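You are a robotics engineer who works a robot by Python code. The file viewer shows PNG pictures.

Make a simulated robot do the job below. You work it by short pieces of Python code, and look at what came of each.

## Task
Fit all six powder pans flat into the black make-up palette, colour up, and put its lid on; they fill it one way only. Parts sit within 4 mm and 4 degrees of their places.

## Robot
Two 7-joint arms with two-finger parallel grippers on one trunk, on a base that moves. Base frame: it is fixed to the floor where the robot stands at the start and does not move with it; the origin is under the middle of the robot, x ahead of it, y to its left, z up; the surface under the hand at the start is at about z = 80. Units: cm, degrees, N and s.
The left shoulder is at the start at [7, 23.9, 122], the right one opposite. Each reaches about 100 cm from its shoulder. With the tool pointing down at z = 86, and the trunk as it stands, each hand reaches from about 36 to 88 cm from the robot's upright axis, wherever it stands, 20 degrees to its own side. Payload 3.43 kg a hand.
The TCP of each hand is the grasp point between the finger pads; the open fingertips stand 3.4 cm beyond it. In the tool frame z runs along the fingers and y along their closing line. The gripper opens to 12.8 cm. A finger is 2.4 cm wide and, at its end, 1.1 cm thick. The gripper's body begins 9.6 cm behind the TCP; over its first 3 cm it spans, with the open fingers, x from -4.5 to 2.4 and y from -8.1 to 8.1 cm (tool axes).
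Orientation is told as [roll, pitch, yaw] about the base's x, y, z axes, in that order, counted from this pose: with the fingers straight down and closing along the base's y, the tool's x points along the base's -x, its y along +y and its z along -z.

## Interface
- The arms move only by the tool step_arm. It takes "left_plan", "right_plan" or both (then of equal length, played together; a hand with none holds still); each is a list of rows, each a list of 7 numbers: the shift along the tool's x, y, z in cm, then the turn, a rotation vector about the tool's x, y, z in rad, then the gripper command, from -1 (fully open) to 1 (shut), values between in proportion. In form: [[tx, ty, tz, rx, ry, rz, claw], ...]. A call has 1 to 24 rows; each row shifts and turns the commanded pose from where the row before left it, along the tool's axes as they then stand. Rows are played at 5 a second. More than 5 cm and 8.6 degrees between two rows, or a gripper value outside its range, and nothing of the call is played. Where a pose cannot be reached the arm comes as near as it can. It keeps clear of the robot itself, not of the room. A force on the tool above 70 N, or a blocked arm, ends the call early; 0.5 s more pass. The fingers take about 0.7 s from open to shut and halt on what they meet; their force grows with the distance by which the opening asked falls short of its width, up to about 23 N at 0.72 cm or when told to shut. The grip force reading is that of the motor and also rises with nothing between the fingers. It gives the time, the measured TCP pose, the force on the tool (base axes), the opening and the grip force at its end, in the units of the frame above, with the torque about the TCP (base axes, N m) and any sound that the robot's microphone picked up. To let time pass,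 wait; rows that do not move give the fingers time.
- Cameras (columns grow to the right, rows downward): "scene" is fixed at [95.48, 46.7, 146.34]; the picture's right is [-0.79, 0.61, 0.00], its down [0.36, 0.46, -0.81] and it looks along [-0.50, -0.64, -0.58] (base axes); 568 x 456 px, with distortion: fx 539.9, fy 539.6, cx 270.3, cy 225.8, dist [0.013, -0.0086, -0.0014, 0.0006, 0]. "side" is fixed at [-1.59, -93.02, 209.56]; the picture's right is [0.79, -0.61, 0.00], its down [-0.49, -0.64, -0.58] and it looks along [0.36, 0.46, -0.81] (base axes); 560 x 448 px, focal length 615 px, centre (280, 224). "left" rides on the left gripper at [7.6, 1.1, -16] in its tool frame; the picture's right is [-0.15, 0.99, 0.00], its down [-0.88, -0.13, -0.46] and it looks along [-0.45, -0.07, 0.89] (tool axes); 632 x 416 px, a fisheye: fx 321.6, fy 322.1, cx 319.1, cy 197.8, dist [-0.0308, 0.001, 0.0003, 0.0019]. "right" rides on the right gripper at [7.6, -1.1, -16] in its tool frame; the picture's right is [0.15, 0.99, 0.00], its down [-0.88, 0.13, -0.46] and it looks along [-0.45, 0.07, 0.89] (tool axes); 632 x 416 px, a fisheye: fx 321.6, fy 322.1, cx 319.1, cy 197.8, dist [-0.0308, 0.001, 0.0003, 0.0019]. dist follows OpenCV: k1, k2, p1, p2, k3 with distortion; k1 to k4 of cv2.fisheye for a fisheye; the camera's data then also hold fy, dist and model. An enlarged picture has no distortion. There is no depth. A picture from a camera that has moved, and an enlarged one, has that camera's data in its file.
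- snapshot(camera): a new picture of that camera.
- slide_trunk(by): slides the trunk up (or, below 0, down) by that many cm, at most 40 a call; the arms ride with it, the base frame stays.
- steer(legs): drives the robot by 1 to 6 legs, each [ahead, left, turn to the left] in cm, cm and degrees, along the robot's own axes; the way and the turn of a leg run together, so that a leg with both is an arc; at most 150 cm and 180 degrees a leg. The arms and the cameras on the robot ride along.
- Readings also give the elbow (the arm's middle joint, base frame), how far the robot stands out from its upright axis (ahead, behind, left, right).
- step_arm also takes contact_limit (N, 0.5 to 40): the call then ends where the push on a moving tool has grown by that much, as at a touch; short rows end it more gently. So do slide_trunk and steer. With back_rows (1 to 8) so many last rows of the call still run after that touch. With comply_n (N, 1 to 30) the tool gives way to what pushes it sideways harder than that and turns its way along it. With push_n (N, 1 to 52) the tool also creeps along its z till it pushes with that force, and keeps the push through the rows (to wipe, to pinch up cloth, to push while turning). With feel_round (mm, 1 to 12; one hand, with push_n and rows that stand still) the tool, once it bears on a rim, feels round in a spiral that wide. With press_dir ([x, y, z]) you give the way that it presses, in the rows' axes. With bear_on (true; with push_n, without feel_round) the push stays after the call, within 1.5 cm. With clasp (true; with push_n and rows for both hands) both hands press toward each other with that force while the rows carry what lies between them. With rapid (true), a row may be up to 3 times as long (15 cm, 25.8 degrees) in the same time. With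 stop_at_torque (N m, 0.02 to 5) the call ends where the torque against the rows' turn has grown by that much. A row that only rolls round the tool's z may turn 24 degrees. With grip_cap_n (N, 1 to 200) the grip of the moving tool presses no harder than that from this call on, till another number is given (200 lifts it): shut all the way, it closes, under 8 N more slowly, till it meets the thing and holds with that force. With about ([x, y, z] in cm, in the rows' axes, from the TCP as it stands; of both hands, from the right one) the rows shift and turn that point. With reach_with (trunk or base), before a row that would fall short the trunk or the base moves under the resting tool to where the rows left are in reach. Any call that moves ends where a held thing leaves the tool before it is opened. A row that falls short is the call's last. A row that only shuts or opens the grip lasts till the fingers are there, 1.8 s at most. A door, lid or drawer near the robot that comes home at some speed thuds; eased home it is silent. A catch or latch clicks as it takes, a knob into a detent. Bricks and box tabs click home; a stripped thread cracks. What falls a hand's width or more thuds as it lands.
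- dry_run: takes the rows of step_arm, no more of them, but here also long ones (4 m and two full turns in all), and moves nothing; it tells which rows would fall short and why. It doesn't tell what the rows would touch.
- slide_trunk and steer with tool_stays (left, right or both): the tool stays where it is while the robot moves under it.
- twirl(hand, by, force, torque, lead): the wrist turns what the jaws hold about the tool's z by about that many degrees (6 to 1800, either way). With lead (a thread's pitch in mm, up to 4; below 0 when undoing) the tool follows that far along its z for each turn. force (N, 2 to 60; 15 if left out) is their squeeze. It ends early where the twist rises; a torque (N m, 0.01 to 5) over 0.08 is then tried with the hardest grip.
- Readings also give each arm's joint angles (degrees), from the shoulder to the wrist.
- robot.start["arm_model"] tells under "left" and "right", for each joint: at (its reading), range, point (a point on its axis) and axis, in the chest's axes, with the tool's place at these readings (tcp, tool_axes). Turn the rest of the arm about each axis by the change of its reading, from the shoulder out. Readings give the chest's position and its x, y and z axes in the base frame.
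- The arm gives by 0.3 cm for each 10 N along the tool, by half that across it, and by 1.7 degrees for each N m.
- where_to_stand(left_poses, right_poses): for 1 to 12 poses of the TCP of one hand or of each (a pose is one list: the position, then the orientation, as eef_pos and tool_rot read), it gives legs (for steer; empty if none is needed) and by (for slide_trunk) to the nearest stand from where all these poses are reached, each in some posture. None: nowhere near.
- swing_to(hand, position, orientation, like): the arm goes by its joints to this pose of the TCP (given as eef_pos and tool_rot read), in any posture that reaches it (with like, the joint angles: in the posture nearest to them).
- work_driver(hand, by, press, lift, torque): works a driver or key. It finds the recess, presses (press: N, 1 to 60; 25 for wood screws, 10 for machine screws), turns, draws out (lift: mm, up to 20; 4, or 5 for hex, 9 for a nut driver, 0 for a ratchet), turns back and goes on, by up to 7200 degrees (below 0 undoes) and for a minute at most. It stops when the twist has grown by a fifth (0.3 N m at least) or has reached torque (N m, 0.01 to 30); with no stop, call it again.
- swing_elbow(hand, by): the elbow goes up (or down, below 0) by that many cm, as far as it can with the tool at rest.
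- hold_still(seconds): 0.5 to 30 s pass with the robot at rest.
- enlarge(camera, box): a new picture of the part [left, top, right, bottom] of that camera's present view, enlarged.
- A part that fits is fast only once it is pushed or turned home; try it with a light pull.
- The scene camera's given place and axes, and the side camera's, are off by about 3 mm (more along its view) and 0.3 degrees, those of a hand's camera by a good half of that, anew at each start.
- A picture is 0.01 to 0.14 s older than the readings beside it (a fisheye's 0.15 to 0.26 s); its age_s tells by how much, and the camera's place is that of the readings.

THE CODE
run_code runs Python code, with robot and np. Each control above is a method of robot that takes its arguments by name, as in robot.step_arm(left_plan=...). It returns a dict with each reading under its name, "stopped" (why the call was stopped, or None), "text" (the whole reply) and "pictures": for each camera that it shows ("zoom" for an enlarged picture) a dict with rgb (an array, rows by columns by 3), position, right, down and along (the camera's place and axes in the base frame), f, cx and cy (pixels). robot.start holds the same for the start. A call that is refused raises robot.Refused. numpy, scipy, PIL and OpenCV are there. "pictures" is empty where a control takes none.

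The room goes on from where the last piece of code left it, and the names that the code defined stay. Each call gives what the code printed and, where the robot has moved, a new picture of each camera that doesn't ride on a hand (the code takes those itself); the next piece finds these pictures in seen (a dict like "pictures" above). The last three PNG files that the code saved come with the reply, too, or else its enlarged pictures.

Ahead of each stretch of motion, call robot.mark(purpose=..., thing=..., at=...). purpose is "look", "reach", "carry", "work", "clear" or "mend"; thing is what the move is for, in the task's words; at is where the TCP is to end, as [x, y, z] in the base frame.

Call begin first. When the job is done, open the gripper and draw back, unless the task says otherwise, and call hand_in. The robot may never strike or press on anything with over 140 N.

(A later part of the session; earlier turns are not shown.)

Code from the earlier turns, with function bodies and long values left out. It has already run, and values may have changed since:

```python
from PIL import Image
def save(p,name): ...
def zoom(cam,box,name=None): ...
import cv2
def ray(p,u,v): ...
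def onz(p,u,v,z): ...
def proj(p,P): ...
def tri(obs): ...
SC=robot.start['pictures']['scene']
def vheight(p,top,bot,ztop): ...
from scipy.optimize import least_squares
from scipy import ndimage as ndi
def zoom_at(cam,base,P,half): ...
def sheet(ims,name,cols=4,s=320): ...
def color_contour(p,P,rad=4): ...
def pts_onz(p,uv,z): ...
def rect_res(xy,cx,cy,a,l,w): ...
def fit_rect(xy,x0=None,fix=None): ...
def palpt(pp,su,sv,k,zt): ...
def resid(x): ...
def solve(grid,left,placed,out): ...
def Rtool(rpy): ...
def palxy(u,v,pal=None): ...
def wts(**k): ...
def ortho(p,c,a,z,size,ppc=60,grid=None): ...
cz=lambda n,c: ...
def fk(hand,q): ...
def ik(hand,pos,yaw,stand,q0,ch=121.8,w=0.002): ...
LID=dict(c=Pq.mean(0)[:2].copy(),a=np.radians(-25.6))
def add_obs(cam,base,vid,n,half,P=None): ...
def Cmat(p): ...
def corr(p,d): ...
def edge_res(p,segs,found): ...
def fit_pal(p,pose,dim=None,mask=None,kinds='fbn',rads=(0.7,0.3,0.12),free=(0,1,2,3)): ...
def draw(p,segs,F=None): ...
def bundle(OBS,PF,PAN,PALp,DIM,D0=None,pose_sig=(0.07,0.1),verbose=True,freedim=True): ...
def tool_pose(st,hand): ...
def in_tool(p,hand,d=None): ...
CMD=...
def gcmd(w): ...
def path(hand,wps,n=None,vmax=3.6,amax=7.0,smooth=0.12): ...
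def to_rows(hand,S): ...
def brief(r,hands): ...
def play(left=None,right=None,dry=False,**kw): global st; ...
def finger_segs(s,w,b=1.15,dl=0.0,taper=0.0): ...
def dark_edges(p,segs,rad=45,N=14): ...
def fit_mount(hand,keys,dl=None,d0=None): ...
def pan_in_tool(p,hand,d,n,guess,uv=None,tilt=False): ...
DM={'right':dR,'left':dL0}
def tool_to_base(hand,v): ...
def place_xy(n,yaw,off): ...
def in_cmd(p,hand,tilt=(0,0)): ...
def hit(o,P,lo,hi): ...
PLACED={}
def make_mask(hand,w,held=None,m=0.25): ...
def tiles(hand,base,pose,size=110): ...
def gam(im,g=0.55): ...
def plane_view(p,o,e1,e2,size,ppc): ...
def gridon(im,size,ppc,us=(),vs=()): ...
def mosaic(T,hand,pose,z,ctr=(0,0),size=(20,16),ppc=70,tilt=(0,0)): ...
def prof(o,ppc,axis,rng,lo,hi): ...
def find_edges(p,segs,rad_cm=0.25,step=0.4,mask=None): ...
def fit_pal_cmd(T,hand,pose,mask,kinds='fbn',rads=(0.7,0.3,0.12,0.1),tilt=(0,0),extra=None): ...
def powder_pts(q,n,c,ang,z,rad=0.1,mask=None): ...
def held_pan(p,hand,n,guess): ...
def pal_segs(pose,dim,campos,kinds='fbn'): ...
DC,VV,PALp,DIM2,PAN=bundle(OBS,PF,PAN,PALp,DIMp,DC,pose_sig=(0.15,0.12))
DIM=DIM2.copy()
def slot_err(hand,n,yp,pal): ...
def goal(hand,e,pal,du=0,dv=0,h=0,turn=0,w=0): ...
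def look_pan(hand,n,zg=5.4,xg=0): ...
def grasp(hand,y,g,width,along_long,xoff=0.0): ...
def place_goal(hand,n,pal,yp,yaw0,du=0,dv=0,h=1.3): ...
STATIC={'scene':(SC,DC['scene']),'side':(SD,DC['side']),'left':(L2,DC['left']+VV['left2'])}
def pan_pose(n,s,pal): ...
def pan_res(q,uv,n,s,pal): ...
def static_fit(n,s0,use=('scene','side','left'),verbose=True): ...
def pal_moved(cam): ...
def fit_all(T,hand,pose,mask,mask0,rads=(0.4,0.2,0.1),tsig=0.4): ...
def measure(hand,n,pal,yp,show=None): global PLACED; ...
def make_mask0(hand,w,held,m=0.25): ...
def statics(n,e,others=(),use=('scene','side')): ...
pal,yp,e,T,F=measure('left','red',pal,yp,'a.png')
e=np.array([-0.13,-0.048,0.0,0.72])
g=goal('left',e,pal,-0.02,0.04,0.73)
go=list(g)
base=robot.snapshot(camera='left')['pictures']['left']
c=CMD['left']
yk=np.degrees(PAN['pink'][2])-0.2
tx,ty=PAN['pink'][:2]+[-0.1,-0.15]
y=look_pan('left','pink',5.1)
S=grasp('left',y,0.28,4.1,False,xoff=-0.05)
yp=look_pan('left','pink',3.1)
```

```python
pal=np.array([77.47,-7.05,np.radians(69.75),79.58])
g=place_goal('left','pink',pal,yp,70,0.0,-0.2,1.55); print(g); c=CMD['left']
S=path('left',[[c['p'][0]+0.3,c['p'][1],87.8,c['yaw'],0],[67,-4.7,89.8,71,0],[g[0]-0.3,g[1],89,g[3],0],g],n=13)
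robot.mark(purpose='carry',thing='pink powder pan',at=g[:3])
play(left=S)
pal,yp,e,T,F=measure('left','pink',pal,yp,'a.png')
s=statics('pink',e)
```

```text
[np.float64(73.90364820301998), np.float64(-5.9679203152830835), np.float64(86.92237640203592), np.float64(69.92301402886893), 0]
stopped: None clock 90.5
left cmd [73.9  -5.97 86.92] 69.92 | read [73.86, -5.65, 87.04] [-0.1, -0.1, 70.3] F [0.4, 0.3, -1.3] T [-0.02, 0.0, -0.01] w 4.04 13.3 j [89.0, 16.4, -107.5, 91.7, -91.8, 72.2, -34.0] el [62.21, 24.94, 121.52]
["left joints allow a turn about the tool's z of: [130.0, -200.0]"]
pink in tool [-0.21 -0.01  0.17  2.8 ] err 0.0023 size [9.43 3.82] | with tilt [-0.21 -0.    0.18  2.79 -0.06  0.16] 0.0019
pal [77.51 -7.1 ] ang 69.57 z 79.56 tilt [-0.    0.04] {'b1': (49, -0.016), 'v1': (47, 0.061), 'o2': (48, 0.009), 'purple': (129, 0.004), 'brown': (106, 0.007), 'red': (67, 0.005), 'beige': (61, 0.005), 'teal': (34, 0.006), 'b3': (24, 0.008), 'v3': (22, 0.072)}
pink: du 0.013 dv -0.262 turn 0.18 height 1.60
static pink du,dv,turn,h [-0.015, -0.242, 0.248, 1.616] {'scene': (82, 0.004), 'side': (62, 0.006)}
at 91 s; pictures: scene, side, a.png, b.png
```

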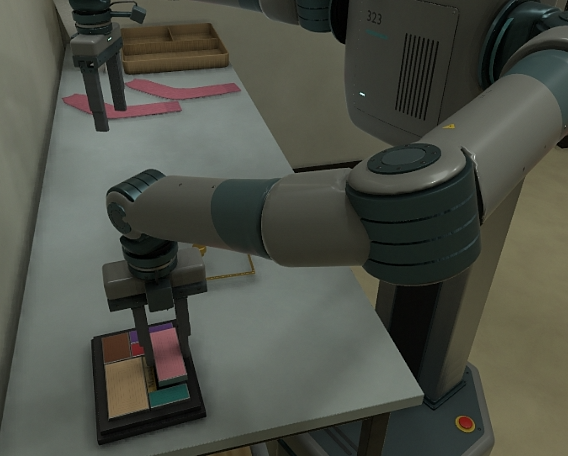

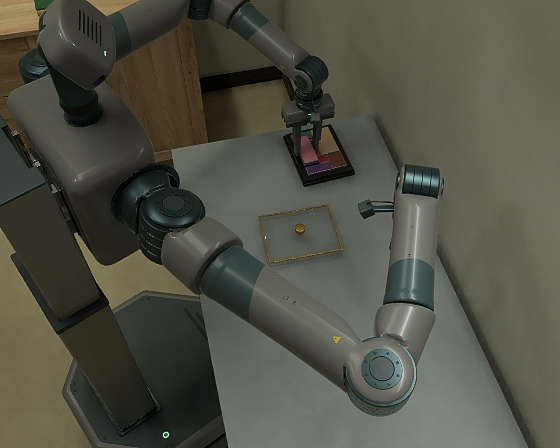

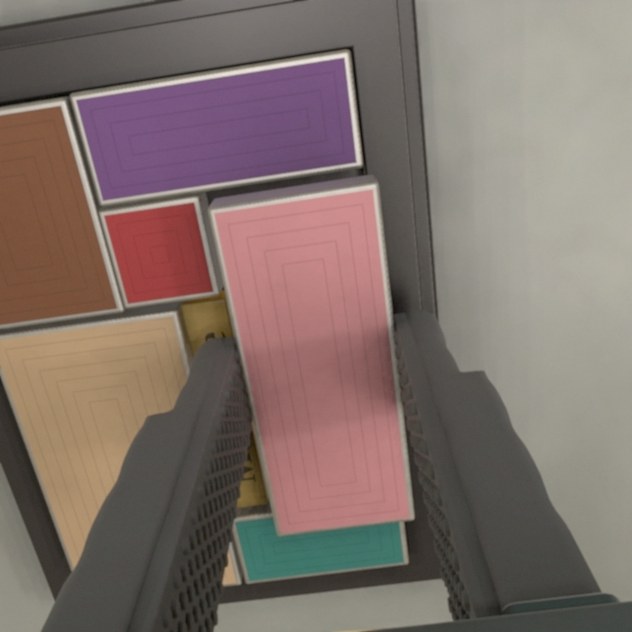

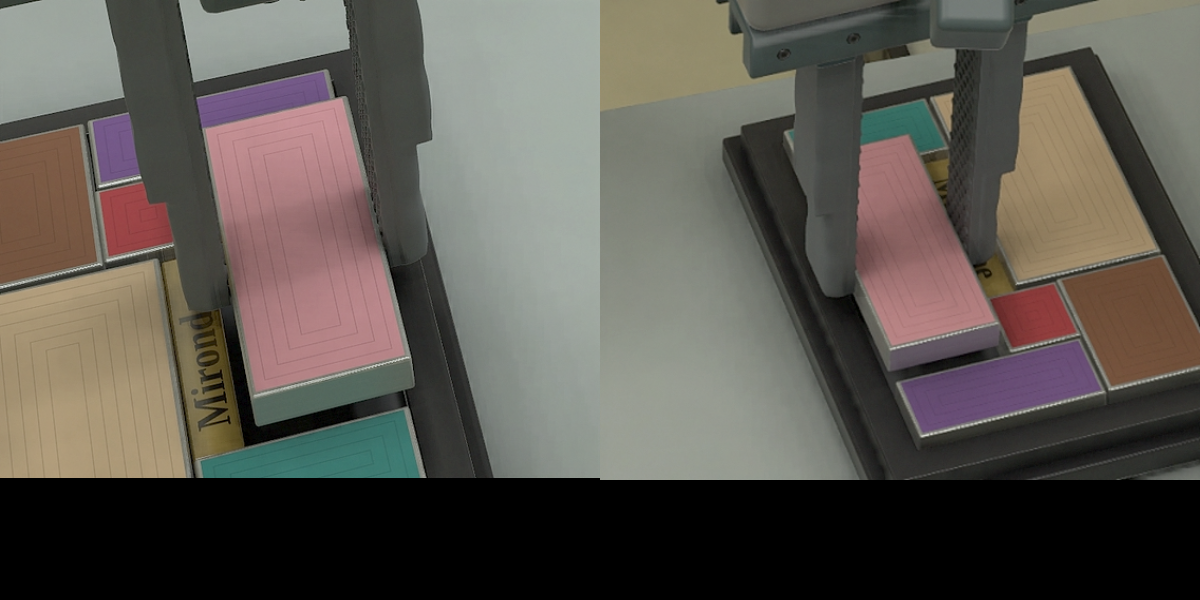

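```python
e=np.array([-0.005,-0.25,0.2,1.59])
rows=[goal('left',e,pal,0,-0.24,1.25,0.1),goal('left',e,pal,0,-0.2,0.95,0.05),goal('left',e,pal,0,-0.08,0.8,0.05),goal('left',e,pal,0,0.02,0.76,0.05)]
robot.mark(purpose='carry',thing='pink powder pan',at=rows[-1][:3])
play(left=np.array(rows),contact_limit=3.5)
pal,yp,e,T,F=measure('left','pink',pal,yp,'a.png')
s=statics('pink',e,('teal','purple'))
```

```text
stopped: None clock 91.8
left cmd [74.16 -6.06 86.09] 69.77 | read [73.99, -5.79, 86.07] [0.1, -0.1, 69.8] F [1.2, -0.5, -0.2] T [-0.03, 0.01, -0.01] w 4.04 13.7 j [88.2, 15.9, -107.8, 90.5, -92.1, 71.8, -35.0] el [62.8, 24.51, 120.52]
["left joints allow a turn about the tool's z of: [130.0, -210.0]"]
pink in tool [-0.22 -0.01  0.17  2.81] err 0.0017 size [9.43 3.82] | with tilt [-0.21 -0.    0.19  2.79 -0.05  0.16] 0.0016
pal [77.52 -7.13] ang 69.41 z 79.72 tilt [-0.01  0.14] {'b1': (49, -0.018), 'v1': (46, 0.06), 'o2': (46, 0.008), 'purple': (123, 0.005), 'brown': (100, 0.007), 'red': (60, 0.005), 'beige': (56, 0.006), 'teal': (13, 0.016), 'b3': (23, 0.009), 'v3': (20, 0.072)}
pink: du 0.023 dv -0.011 turn 0.19 height 0.62
static pink du,dv,turn,h [-0.008, 0.03, 0.134, 0.675] {'scene': (82, 0.006), 'side': (61, 0.006)}
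static teal du,dv,turn,h [0.026, -0.023, 0.222, 0.026] {'scene': (46, 0.005), 'side': (27, 0.007)}
static purple du,dv,turn,h [-0.035, 0.006, -0.045, 0.028] {'scene': (31, 0.003), 'side': (56, 0.004)}
at 92 s; pictures: scene, side, a.png, b.png
```

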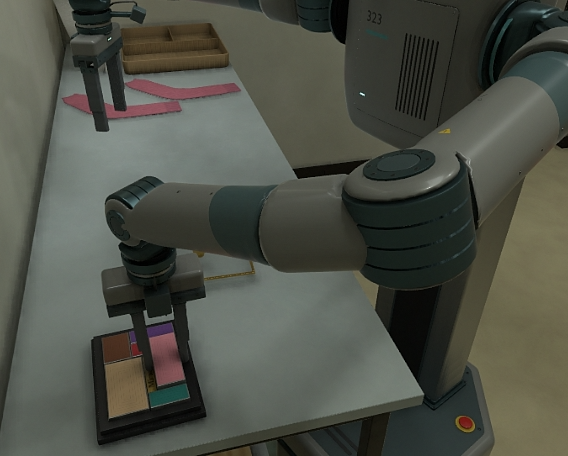

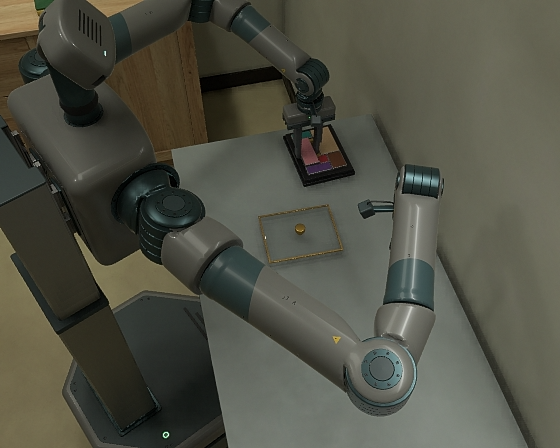

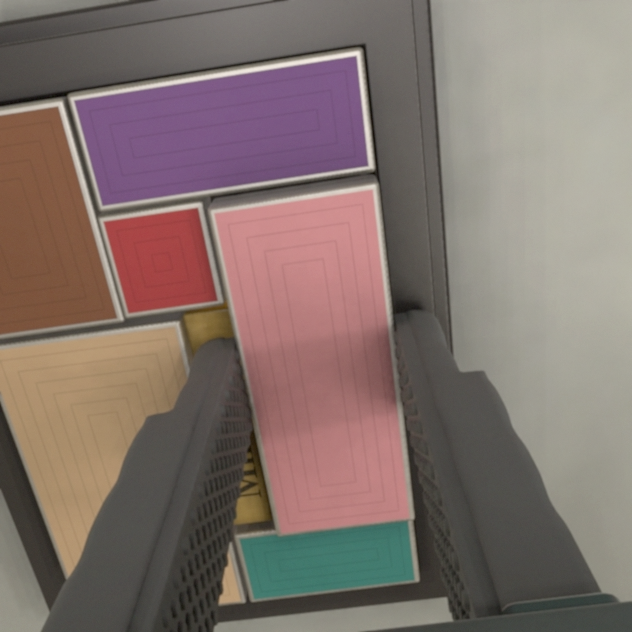

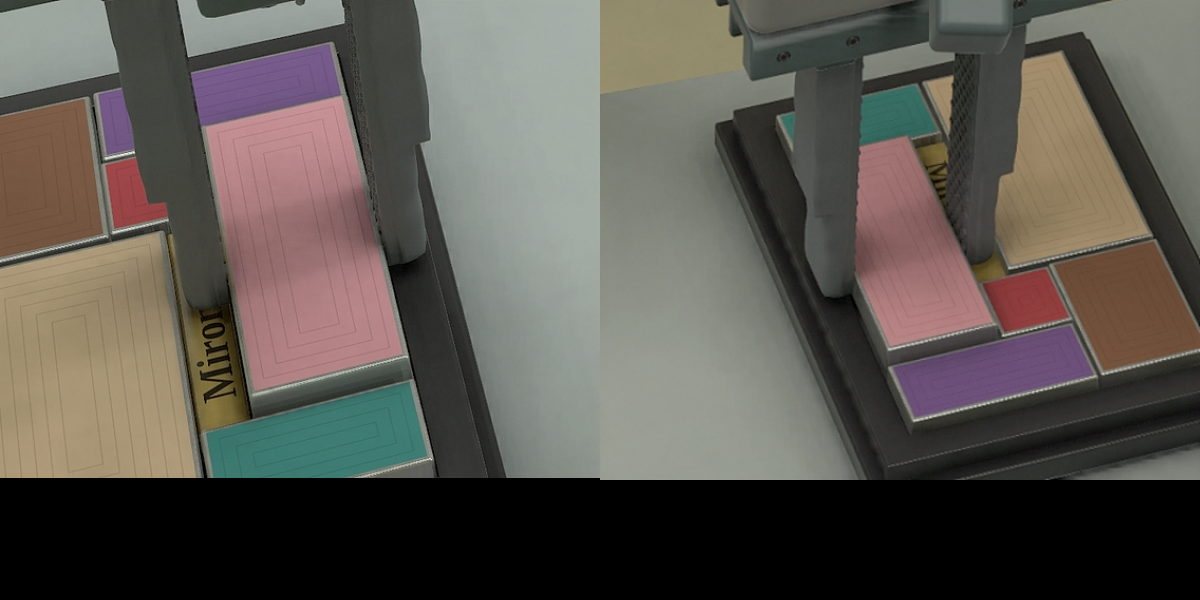

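```python
e=np.array([0.0,0.02,0.0,0.64])
rows=[goal('left',e,pal,0,0.04,0.52),goal('left',e,pal,0,0.04,0.4)]
robot.mark(purpose='carry',thing='pink powder pan',at=rows[-1][:3])
play(left=np.array(rows),contact_limit=3.5)
s=statics('pink',[0,0.03,0,0.45])
```

```text
stopped: None clock 92.6
left cmd [74.18 -6.06 85.85] 69.77 | read [74.12, -5.78, 86.1] [0.1, -0.1, 69.7] F [-0.2, 0.8, 1.7] T [-0.03, -0.09, -0.01] w 4.04 13.6 j [88.1, 15.8, -107.8, 90.4, -92.3, 71.7, -35.1] el [62.53, 24.31, 120.43]
["left joints allow a turn about the tool's z of: [130.0, -210.0]"]
static pink du,dv,turn,h [-0.052, 0.063, -0.174, 0.562] {'scene': (82, 0.006), 'side': (62, 0.006)}
at 93 s; pictures: scene, side, b.png
```

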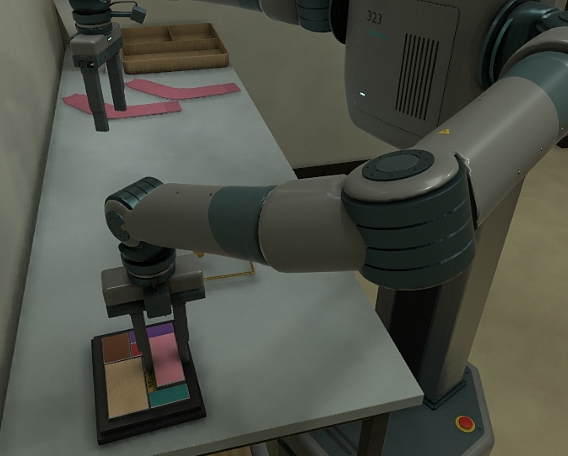

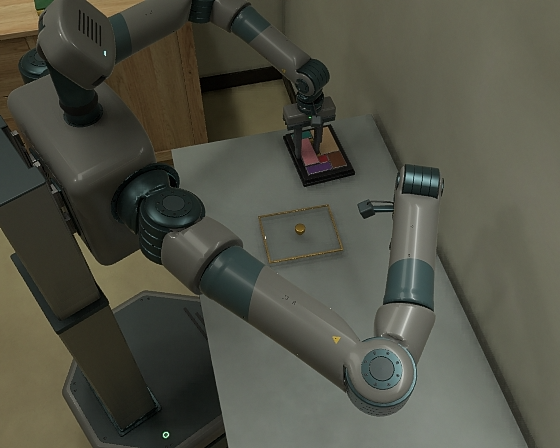

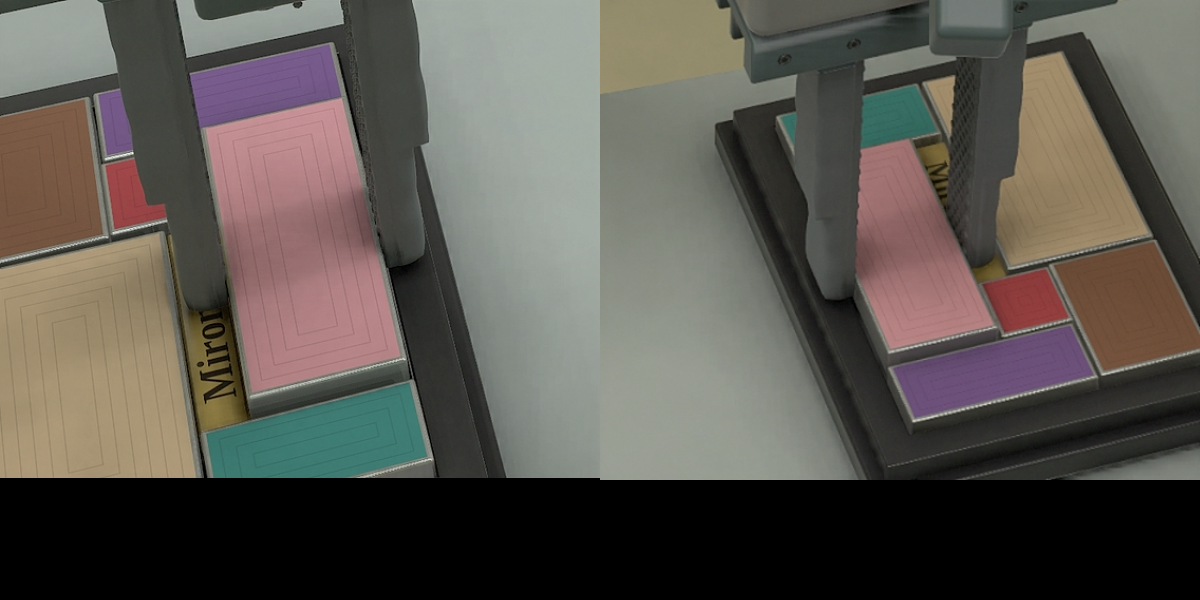

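```python
c=CMD['left']; g=[c['p'][0],c['p'][1],c['p'][2]+0.13,c['yaw'],0]; go=list(g); go[4]=4.55
robot.mark(purpose='clear',thing='pink powder pan',at=g[:3])
play(left=np.array([g,g,go,go]))
s=statics('pink',[0,0.03,0,0.05])
pal,yq,e,T,F=measure('left','pink',pal,[-0.2,0,0.1,3.3],'a.png')
```

```text
stopped: None clock 93.7
left cmd [74.18 -6.06 85.98] 69.77 | read [74.2, -5.79, 86.07] [0.2, -0.2, 69.7] F [-0.1, 0.5, -0.5] T [-0.01, -0.01, -0.02] w 4.55 0.1 j [88.1, 15.7, -107.8, 90.2, -92.1, 71.8, -35.2] el [62.82, 24.16, 120.8]
["left joints allow a turn about the tool's z of: [130.0, -210.0]"]
static pink du,dv,turn,h [-0.076, 0.093, 0.077, 0.019] {'scene': (82, 0.003), 'side': (64, 0.006)}
pink in tool [-0.23  0.02 -0.1   3.32] err 0.0019 size [9.42 3.82] | with tilt [-0.23  0.02 -0.09  3.31  0.24  0.16] 0.0007
pal [77.53 -7.01] ang 69.86 z 79.72 tilt [-0.52  0.14] {'b1': (47, -0.031), 'v1': (45, 0.053), 'o2': (46, 0.014), 'purple': (125, 0.004), 'brown': (102, 0.009), 'red': (55, 0.014), 'beige': (43, 0.017), 'teal': (30, 0.004), 'b3': (23, 0.016), 'v3': (19, 0.084)}
pink: du -0.042 dv -0.026 turn 0.01 height -0.01
at 94 s; pictures: scene, side, b.png, a.png
```

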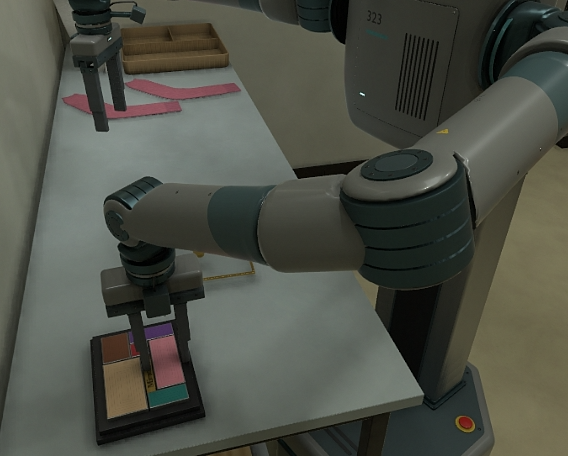

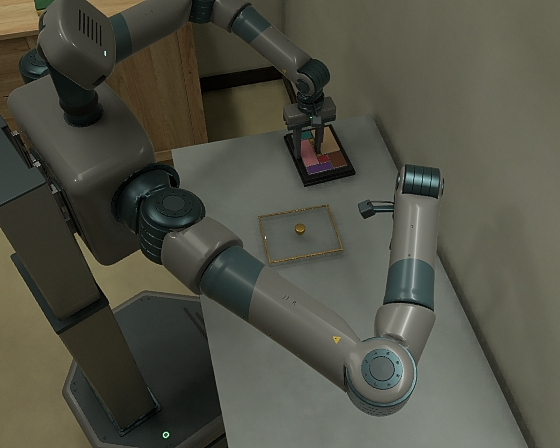

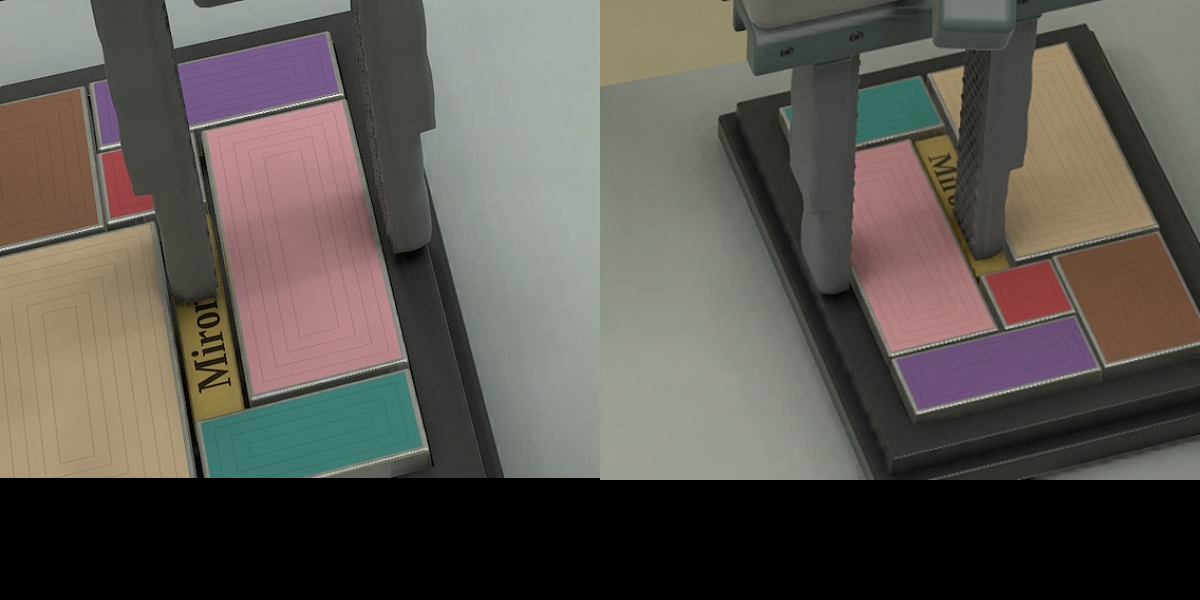

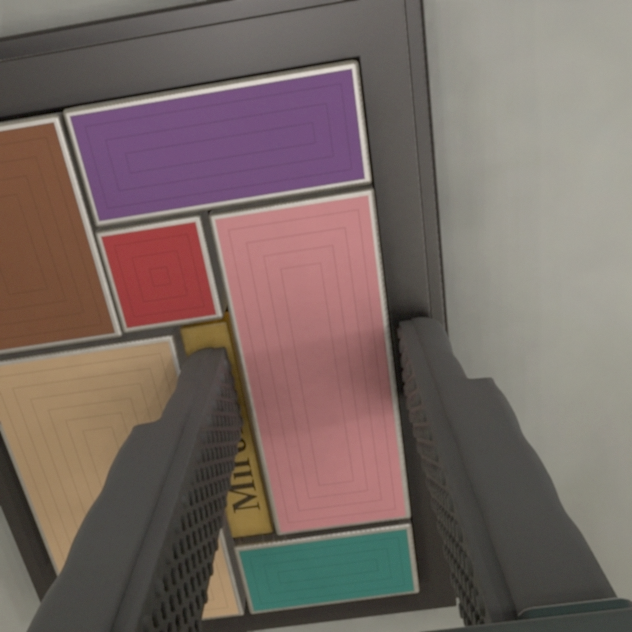

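```python
PLACED['pink']=np.array([-0.05,-0.01,0.05,0.02])
c=CMD['left']; yl=90+np.degrees(LID['a']); tx,ty=LID['c']+[-0.05,-0.2]
first=np.array([[c['p'][0]-0.03,c['p'][1],c['p'][2]+0.6,c['yaw'],4.5]])
keep=dict(c); CMD['left']=dict(c,p=first[-1,:3].copy())
S=path('left',[[c['p'][0]-0.3,c['p'][1]-0.3,89.5,c['yaw'],4.6],[65,-16,92,67,5],[tx+0.4,ty+0.4,91.3,yl,5.2],[tx,ty,89.3,yl,5.2]],n=14); CMD['left']=keep
S=np.r_[first,S]; play(left=S,dry=True)
robot.mark(purpose='reach',thing='lid',at=[tx,ty,89.3])
play(left=S)
L6=robot.snapshot(camera='left')['pictures']['left']; save(L6,'a.png')
pk=zoom_at('left',in_tool(L6,'left',DM['left']),[0,0,5.5],36); save(pk,'b.png')
q=zoom_at('scene',corr(SC,DC['scene']),[*PALp[:2],82],72); save(q,'c.png')
```

```text
15 every row is in reach
stopped: None clock 97.3
left cmd [ 56.25 -25.51  89.3 ] 64.4 | read [56.2, -25.31, 89.21] [0.2, -0.3, 64.2] F [-0.7, -1.1, 0.3] T [0.04, 0.01, -0.02] w 5.16 0.1 j [91.1, -7.7, -105.5, 100.0, -91.9, 74.7, -7.9] el [62.35, 6.78, 122.6]
["left joints allow a turn about the tool's z of: [160.0, -180.0]"]
at 97 s; pictures: scene, side, a.png, b.png, c.png
```

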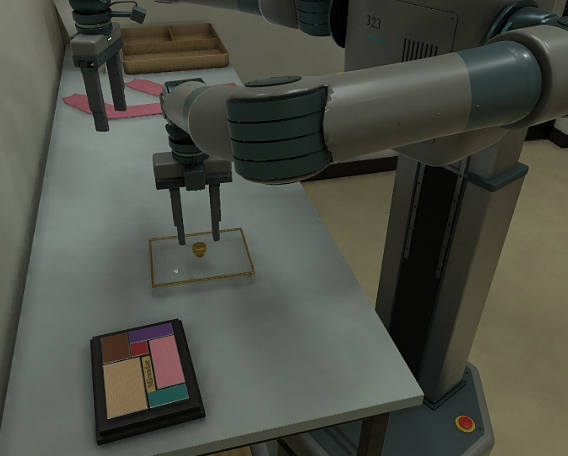

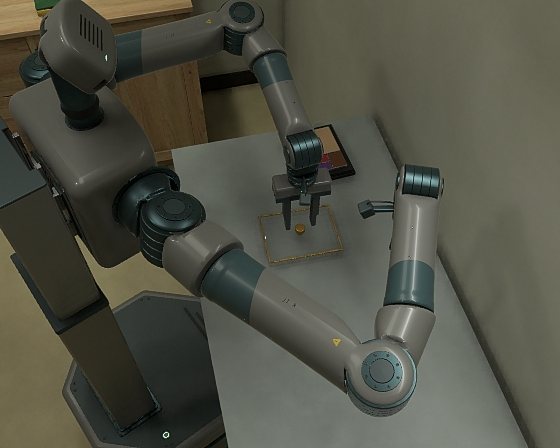

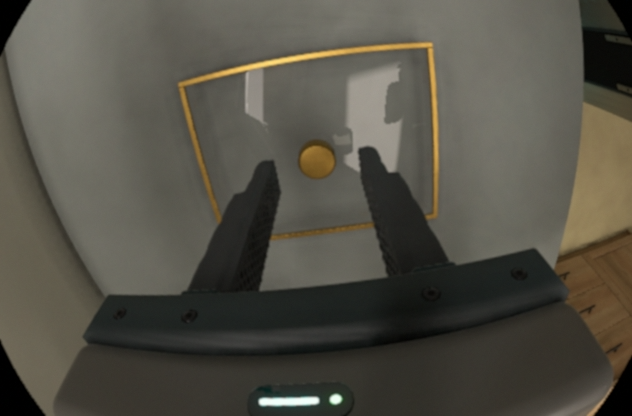

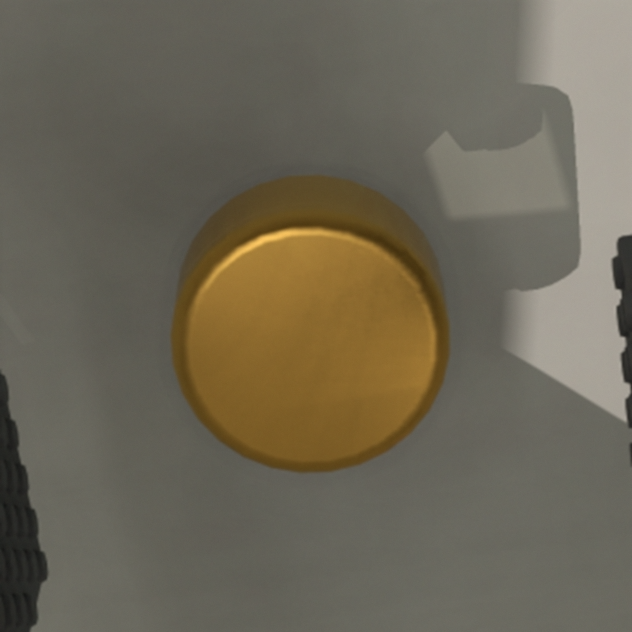

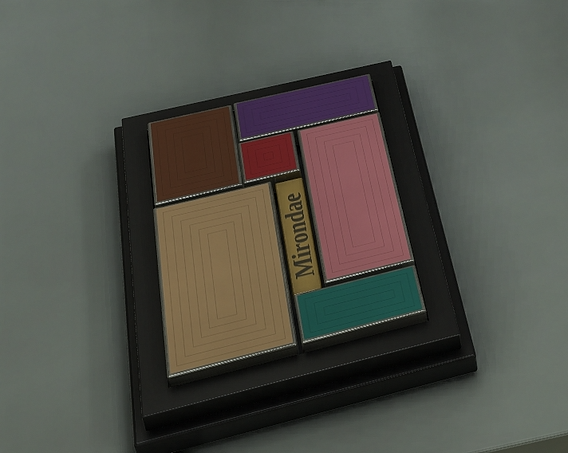

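```python
def lid_segs(pose,L,W):
    x,y,a,z=pose[:4]; e1=np.array([np.cos(a),np.sin(a),0]); e2=np.array([np.sin(a),-np.cos(a),0]); c=np.array([x,y,z])
    if len(pose)>4: e1=e1+[0,0,pose[4]]; e2=e2+[0,0,pose[5]]
    return {('g',k):(c+n*h-t*(ht-0.8),c+n*h+t*(ht-0.8),-n) for k,(n,t,h,ht) in enumerate([(e1,e2,L/2,W/2),(-e1,e2,L/2,W/2),(e2,e1,W/2,L/2),(-e2,e1,W/2,L/2)])}
def band_pts(p,segs,rad=0.7,step=0.5,widths=None):
    im=cv2.GaussianBlur(p['rgb'].astype(np.float32),(0,0),0.6); H,W=im.shape[:2]
    ch=(np.minimum(im[...,0],im[...,1]*1.35)-im[...,2]); out={}
    for key,(A,B,inw) in segs.items():
        pts=[]
        for s in np.linspace(0,1,int(np.linalg.norm(B-A)/step)):
            P=A+(B-A)*s; t=(B-A)/np.linalg.norm(B-A); ds=np.arange(-rad,rad,0.01)
            uv=proj(p,(P+ds[:,None,None]*inw+np.linspace(-.15,.15,5)[None,:,None]*t).reshape(-1,3))
            if uv.min()<1 or uv[:,0].max()>W-2 or uv[:,1].max()>H-2: continue
            pr=ndi.map_coordinates(ch,[uv[:,1],uv[:,0]],order=1).reshape(-1,5).mean(1)
            bg=max(pr[:6].mean(),pr[-6:].mean()); pk_=pr.max()
            if pk_-bg<22: continue
            m=np.where(pr>bg+0.3*(pk_-bg))[0]; wd=ds[m[-1]]-ds[m[0]]
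            if not 0.2<wd<0.75 or len(m)<0.8*(m[-1]-m[0]): continue
            pts.append(proj(p,P+inw*(ds[m[0]]+ds[m[-1]])/2)[0])
            if widths is not None: widths.setdefault(key,[]).append(wd)
        if pts: out[key]=np.array(pts)
    return out
def static_lid(pose,LW,free_dim=False,tilt=False,show=None):
    Q=[]
    for cam,half in(('scene',66),('side',48)):
        base,d=STATIC[cam]; Q.append(corr(zoom_at(cam,corr(base,d),[pose[0],pose[1],pose[3]],half+ (10 if cam=='scene' else 0)),d))
    y=np.r_[pose[:4],0,0,LW]; idx=[0,1,2,3]+([4,5] if tilt else [])+([6,7] if free_dim else [])
    for rad in(1.0,0.6):
        wd=[{},{}]; F=[band_pts(q,lid_segs(y[:6],*y[6:]),rad,widths=w) for q,w in zip(Q,wd)]
        def f(v):
            yy=y.copy(); yy[idx]=v; return np.concatenate([edge_res(q,lid_segs(yy[:6],*yy[6:]),Fi) for q,Fi in zip(Q,F)])
        s=least_squares(f,y[idx],loss='soft_l1',f_scale=0.03); y[idx]=s.x
    print('lid static',y[:2].round(3).tolist(),round(np.degrees(y[2]),2),'z',round(y[3],3),'tilt',np.degrees(y[4:6]),'LW',y[6:],'res',np.median(np.abs(s.fun)).round(3),[{k[1]:(len(v),round(float(np.median(v)),2)) for k,v in w.items()} for w in wd])
    if show: sheet([draw(dict(q,rgb=gam(q['rgb'],0.7)),{},Fi) for q,Fi in zip(Q,F)],show,2,640)
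    return y
yl_=static_lid([*LID['c'],LID['a'],82.25],[18.3,14.2],True,show='b.png'); LW=yl_[6:].copy()
def hand_tiles(hand,box=(150,10,470,260),size=125):
    T=[]
    for x in np.linspace(box[0],box[2]-size,int(np.ceil((box[2]-box[0])/size))):
        for y in np.linspace(box[1],box[3]-size,int(np.ceil((box[3]-box[1])/size))): T.append(zoom(hand,[int(x),int(y),int(x)+size,int(y)+size]))
    return T
def hand_lid(T,hand,pose,tilt=False):
    Q=[in_cmd(p,hand) for p in T]; y=np.r_[pose[:4],0,0]; n=6 if tilt else 4
    for rad in(1.0,0.55):
        wd={}; F=[band_pts(q,lid_segs(y,*LW),rad,widths=wd) for q in Q]
        def f(v):
            yy=np.r_[v,y[n:]]; return np.concatenate([edge_res(q,lid_segs(yy,*LW),Fi) for q,Fi in zip(Q,F)])
        s=least_squares(f,y[:n],loss='soft_l1',f_scale=0.03); y[:n]=s.x
    v=Rtool([0,0,CMD[hand]['yaw']]).T@(np.array([y[0],y[1],y[3]])-CMD[hand]['p'])
    print('lid in cmd',y[:2],round(np.degrees(y[2]),2),'z',round(y[3],2),'tilt',np.degrees(y[4:]),'in tool',v,'res',np.median(np.abs(s.fun)).round(3),{k[1]:(len(a),round(float(np.median(a)),2)) for k,a in wd.items()})
    return y,v
T=hand_tiles('left'); yh,v=hand_lid(T,'left',[*LID['c'],LID['a'],82.0]); hand_lid(T,'left',yh,True)
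o=mosaic(T,'left',yh[:4],yh[3],size=(21,17),ppc=55); Image.fromarray(gam(o,0.8)).save('a.png')
def static_pal(pose,use=('scene','side')):
    Q=[]
    for cam in use:
        base,d=STATIC[cam]; Q.append(corr(zoom_at(cam,corr(base,d),[*pose[:2],82],{'scene':72,'side':42}[cam]),d))
    y=np.array(pose,float)
    for rad in(0.35,0.2):
        F=[find_edges(q,{k:v for k,v in pal_segs(y,DIM,q['position'],'b').items() if k[0]!='v'},rad) for q in Q]
        G=[{n:powder_pts(q,n,*pan_pose(n,PLACED[n],y),rad) for n in PLACED} for q in Q]
        def f(v):
            yy=np.r_[v,y[3]]
            return np.concatenate([edge_res(q,pal_segs(yy,DIM,q['position'],'b'),Fi) for q,Fi in zip(Q,F)]+[0.5*pan_res(q,Gi[n],n,PLACED[n],yy) for q,Gi in zip(Q,G) for n in Gi if len(Gi[n])])
        s=least_squares(f,y[:3],loss='soft_l1',f_scale=0.02); y[:3]=s.x
    dd=y[:2]-PAL0[:2]; a=y[2]; print('palette',y[:2].round(3).tolist(),round(np.degrees(a),2),'shift u,v',round(dd@[np.cos(a),np.sin(a)],3),round(dd@[np.sin(a),-np.cos(a)],3),np.median(np.abs(s.fun)).round(3)); return y
PAL0=PALp.copy(); PALp=static_pal(PALp); pal_moved('scene')
```

```text
lid static [56.38, -25.317] -25.43 z 82.235 tilt [0. 0.] LW [18.31 14.11] res 0.003 [{0: (25, 0.46), 1: (25, 0.47), 2: (3, 0.74)}, {0: (25, 0.46), 1: (25, 0.46), 2: (33, 0.58), 3: (25, 0.59)}]
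lid in cmd [ 56.36 -25.52] -25.54 z 82.02 tilt [0. 0.] in tool [-0.04 -0.1   7.28] res 0.014 {0: (23, 0.43), 2: (43, 0.38), 3: (24, 0.55), 1: (25, 0.4)}
lid in cmd [ 56.33 -25.51] -25.56 z 82.04 tilt [0.4  0.67] in tool [-0.04 -0.08  7.26] res 0.005 {0: (23, 0.43), 2: (42, 0.38), 3: (24, 0.55), 1: (25, 0.4)}
palette [77.703, -6.943] 69.93 shift u,v -0.031 0.134 0.009
scene palette shift u,v,turn [-0.012, 0.007, 0.058] 226 0.005
at 97 s; pictures: b.png, a.png
```

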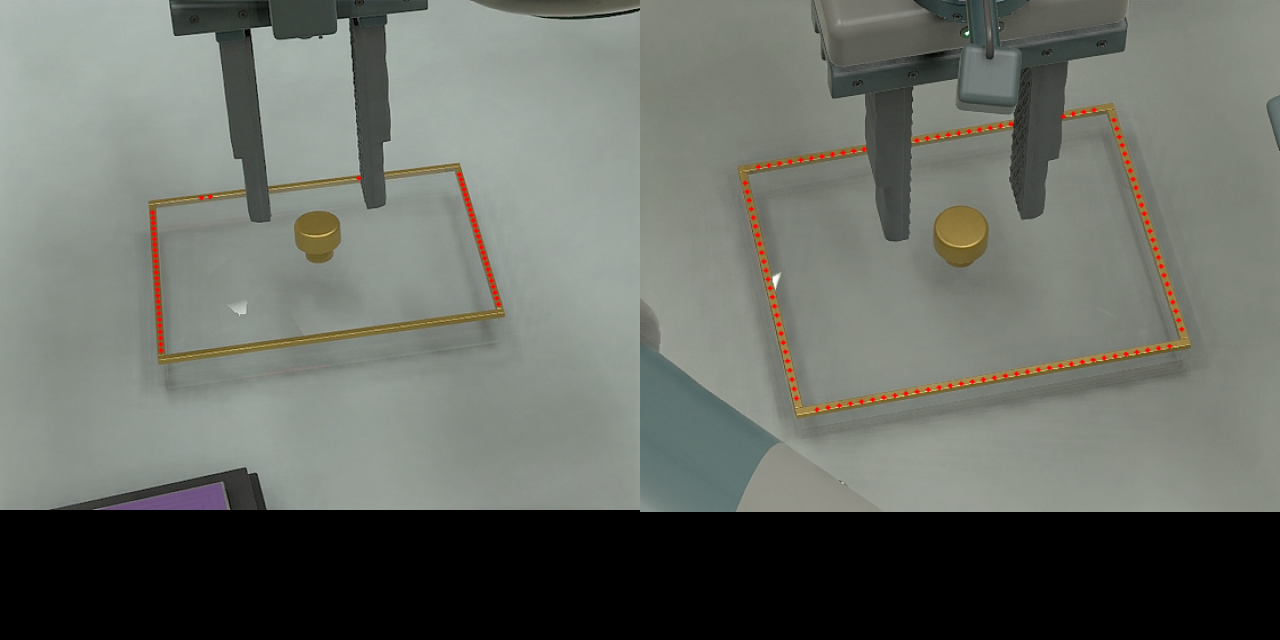

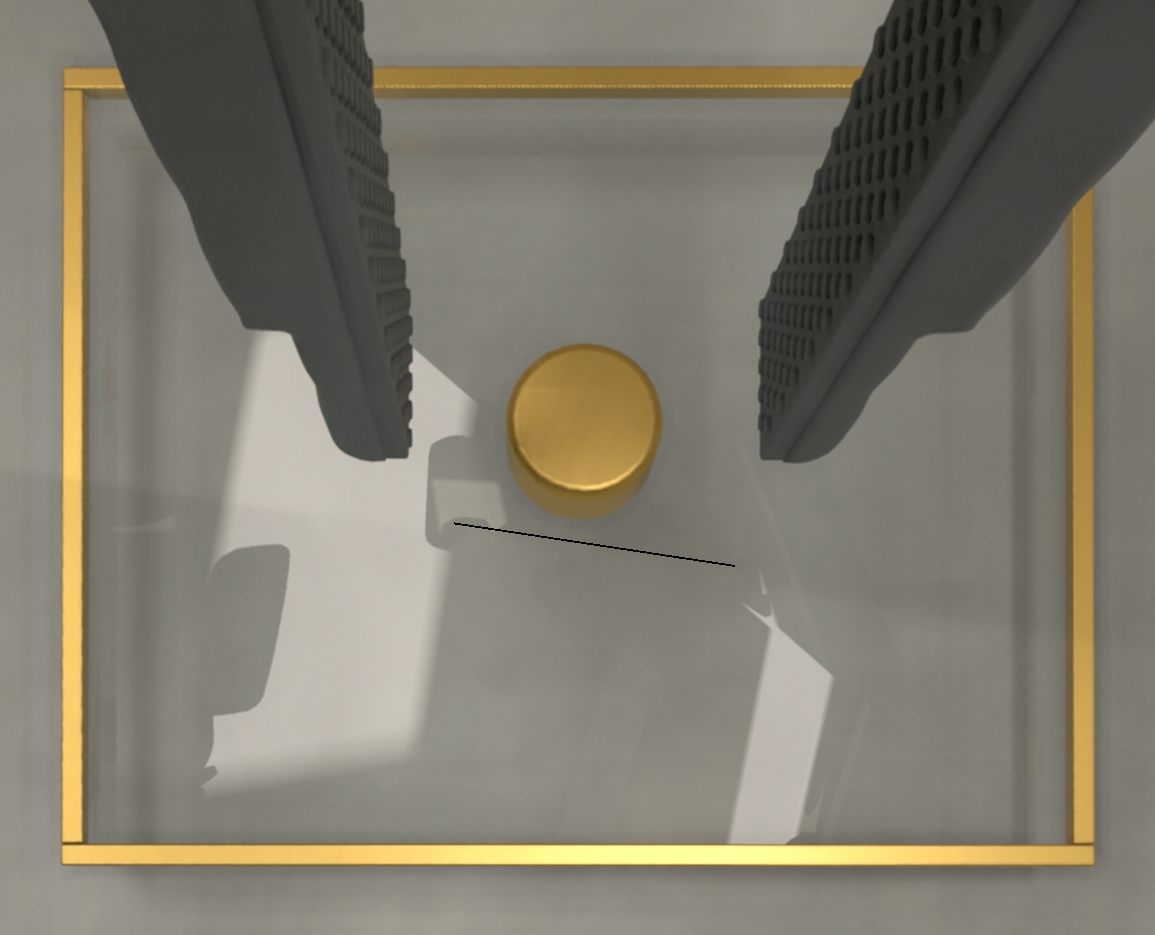

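```python
c=CMD['left']; P=tool_to_base('left',[v[0]+0.08,v[1],v[2]-4.35]); yw=c['yaw']
S=path('left',[[*P[:2],P[2]+1.0,yw,4.2],[*P,yw,3.6]],n=4); S=np.r_[S,[S[-1]],[[*P,yw,0]]]
robot.mark(purpose='reach',thing='lid',at=P.tolist())
play(left=S,grip_cap_n=200)
T=hand_tiles('left',(130,10,490,280),125); yh,v=hand_lid(T,'left',yh); hand_lid(T,'left',yh,True)
q=zoom_at('scene',corr(SC,DC['scene']),[*LID['c'],84],30); Image.fromarray(gam(q['rgb'],0.7)).save('a.png')
```

```text
stopped: None clock 99.1
left cmd [ 56.32 -25.59  86.37] 64.4 | read [56.34, -25.41, 86.37] [0.2, -0.4, 64.3] F [1.1, 0.8, 3.9] T [-0.09, -0.21, 0.12] w 2.51 23.0 j [88.6, -8.4, -107.6, 98.1, -94.1, 73.3, -8.3] el [62.32, 5.92, 120.11]
["left joints allow a turn about the tool's z of: [160.0, -180.0]"]
lid in cmd [ 56.39 -25.49] -25.56 z 81.99 tilt [0. 0.] in tool [-0.12 -0.01  4.38] res 0.015 {0: (40, 0.47), 2: (45, 0.38), 3: (16, 0.57), 1: (40, 0.4)}
lid in cmd [ 56.39 -25.49] -25.59 z 82.0 tilt [-0.02  0.81] in tool [-0.13 -0.01  4.37] res 0.005 {0: (40, 0.48), 2: (45, 0.38), 3: (16, 0.57), 1: (40, 0.4)}
at 99 s; pictures: scene, side, a.png
```

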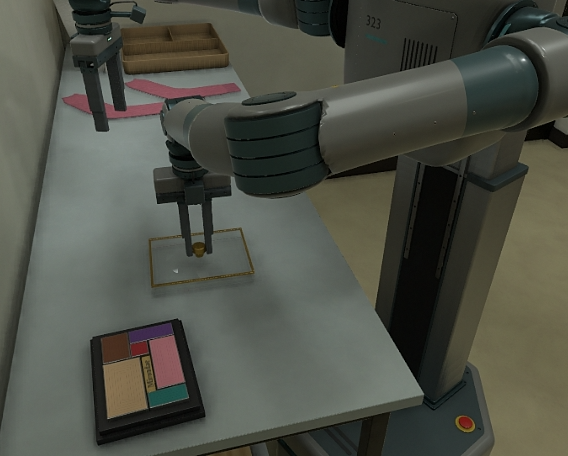

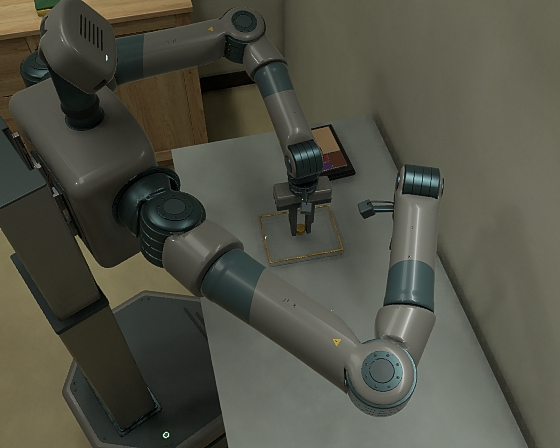

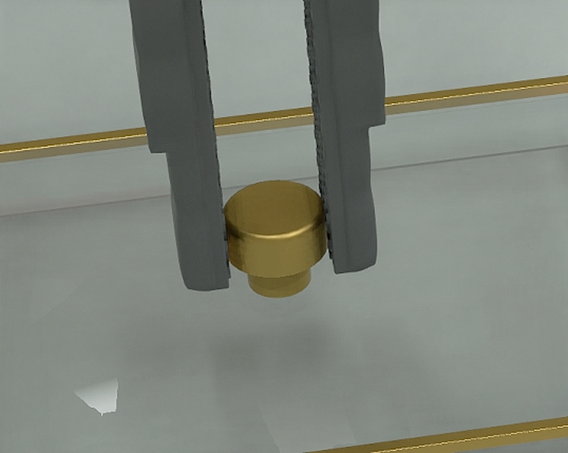

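```python
import inspect
def band_pts(p,segs,rad=0.7,step=0.5,widths=None):
    im=cv2.GaussianBlur(p['rgb'].astype(np.float32),(0,0),0.6); H,W=im.shape[:2]
    ch=(np.minimum(im[...,0],im[...,1]*1.35)-im[...,2]); out={}
    for key,(A,B,inw) in segs.items():
        pts=[]
        for s in np.linspace(0,1,int(np.linalg.norm(B-A)/step)):
            P=A+(B-A)*s; t=(B-A)/np.linalg.norm(B-A); ds=np.arange(-rad,rad,0.01)
            uv=proj(p,(P+ds[:,None,None]*inw+np.linspace(-.15,.15,5)[None,:,None]*t).reshape(-1,3))
            if uv.min()<1 or uv[:,0].max()>W-2 or uv[:,1].max()>H-2: continue
            pr=ndi.map_coordinates(ch,[uv[:,1],uv[:,0]],order=1).reshape(-1,5).mean(1)
            bg=max(pr[:6].mean(),pr[-6:].mean()); pk_=pr.max()
            if pk_-bg<22 or bg>20: continue
            m=np.where(pr>bg+0.3*(pk_-bg))[0]; wd=ds[m[-1]]-ds[m[0]]
            if not 0.25<wd<0.9 or len(m)<0.8*(m[-1]-m[0]): continue
            pts.append(proj(p,P+inw*(ds[m[0]]+ds[m[-1]])/2)[0])
            if widths is not None: widths.setdefault(key,[]).append(wd)
        if pts: out[key]=np.array(pts)
    return out
yl0=static_lid(yl_,LW,True,True); LW=yl0[6:].copy(); ZL0=yl0[3]
c=CMD['left']; yw=c['yaw']+(np.degrees(PALp[2])-180-np.degrees(yl0[2]))
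xy=np.array([77.63,-7.1])-(Rtool([0,0,yw])@[v[0],v[1],0])[:2]; g=[*xy,c['p'][2]+3.4,yw,0]; print(g)
S=path('left',[[c['p'][0]+0.3,c['p'][1]+0.3,c['p'][2]+4.5,c['yaw']-2,0],[67,-16.3,c['p'][2]+6.5,22,0],[g[0]-0.2,g[1]-0.2,c['p'][2]+5.8,yw+0.5,0],g],n=22,amax=6.5)
print(S[:5]); play(left=S,dry=True)
robot.mark(purpose='carry',thing='lid',at=g[:3])
play(left=S)
def lid_err(y):
    a=PALp[2]; d=y[:2]-PALp[:2]; e=np.array([d@[np.cos(a),np.sin(a)],d@[np.sin(a),-np.cos(a)],(np.degrees(y[2]-a)+90)%180-90,y[3]-ZL0])
    print('lid du,dv,turn,bottom over table',e.round(3).tolist()); return e
ys=static_lid([*PALp[:2],PALp[2],ZL0+3.5],LW,False,True,show='b.png'); e=lid_err(ys)
save(robot.snapshot(camera='left')['pictures']['left'],'a.png')
```

```text
lid static [56.442, -25.379] -25.48 z 82.228 tilt [0.01 0.06] LW [18.31 14.12] res 0.004 [{0: (25, 0.46), 1: (25, 0.47), 2: (26, 0.78), 3: (33, 0.8)}, {0: (25, 0.46), 1: (25, 0.45), 2: (33, 0.59), 3: (22, 0.59)}]
[np.float64(77.52203561248506), np.float64(-7.044945756244944), np.float64(89.77031161389912), np.float64(-20.18626208877832), 0]
[[ 56.35 -25.56  86.85  64.19   0.  ]
 [ 56.45 -25.47  88.26  63.56   0.  ]
 [ 56.71 -25.23  90.28  62.18   0.  ]
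 [ 57.7  -24.36  91.07  58.2    0.  ]
 [ 58.98 -23.25  91.33  53.2    0.  ]]
22 every row is in reach
stopped: None clock 103.9
left cmd [77.52 -7.04 89.77] -20.19 | read [77.5, -6.82, 89.86] [0.3, 0.1, -19.9] F [-0.4, 0.2, -1.7] T [0.0, 0.02, 0.02] w 2.51 22.7 j [89.9, 14.0, -103.4, 84.3, -89.0, 76.8, -129.7] el [62.7, 22.9, 121.25]
["left joints allow a turn about the tool's z of: [40.0, -300.0]"]
lid static [77.62, -6.893] 70.22 z 85.773 tilt [ 0.11 -0.56] LW [18.31 14.12] res 0.005 [{0: (15, 0.62), 1: (15, 0.68), 2: (33, 0.44), 3: (33, 0.43)}, {0: (6, 0.56), 1: (18, 0.64), 2: (31, 0.51), 3: (31, 0.51)}]
lid du,dv,turn,bottom over table [0.018, -0.095, 0.286, 3.545]
at 104 s; pictures: scene, side, b.png, a.png
```

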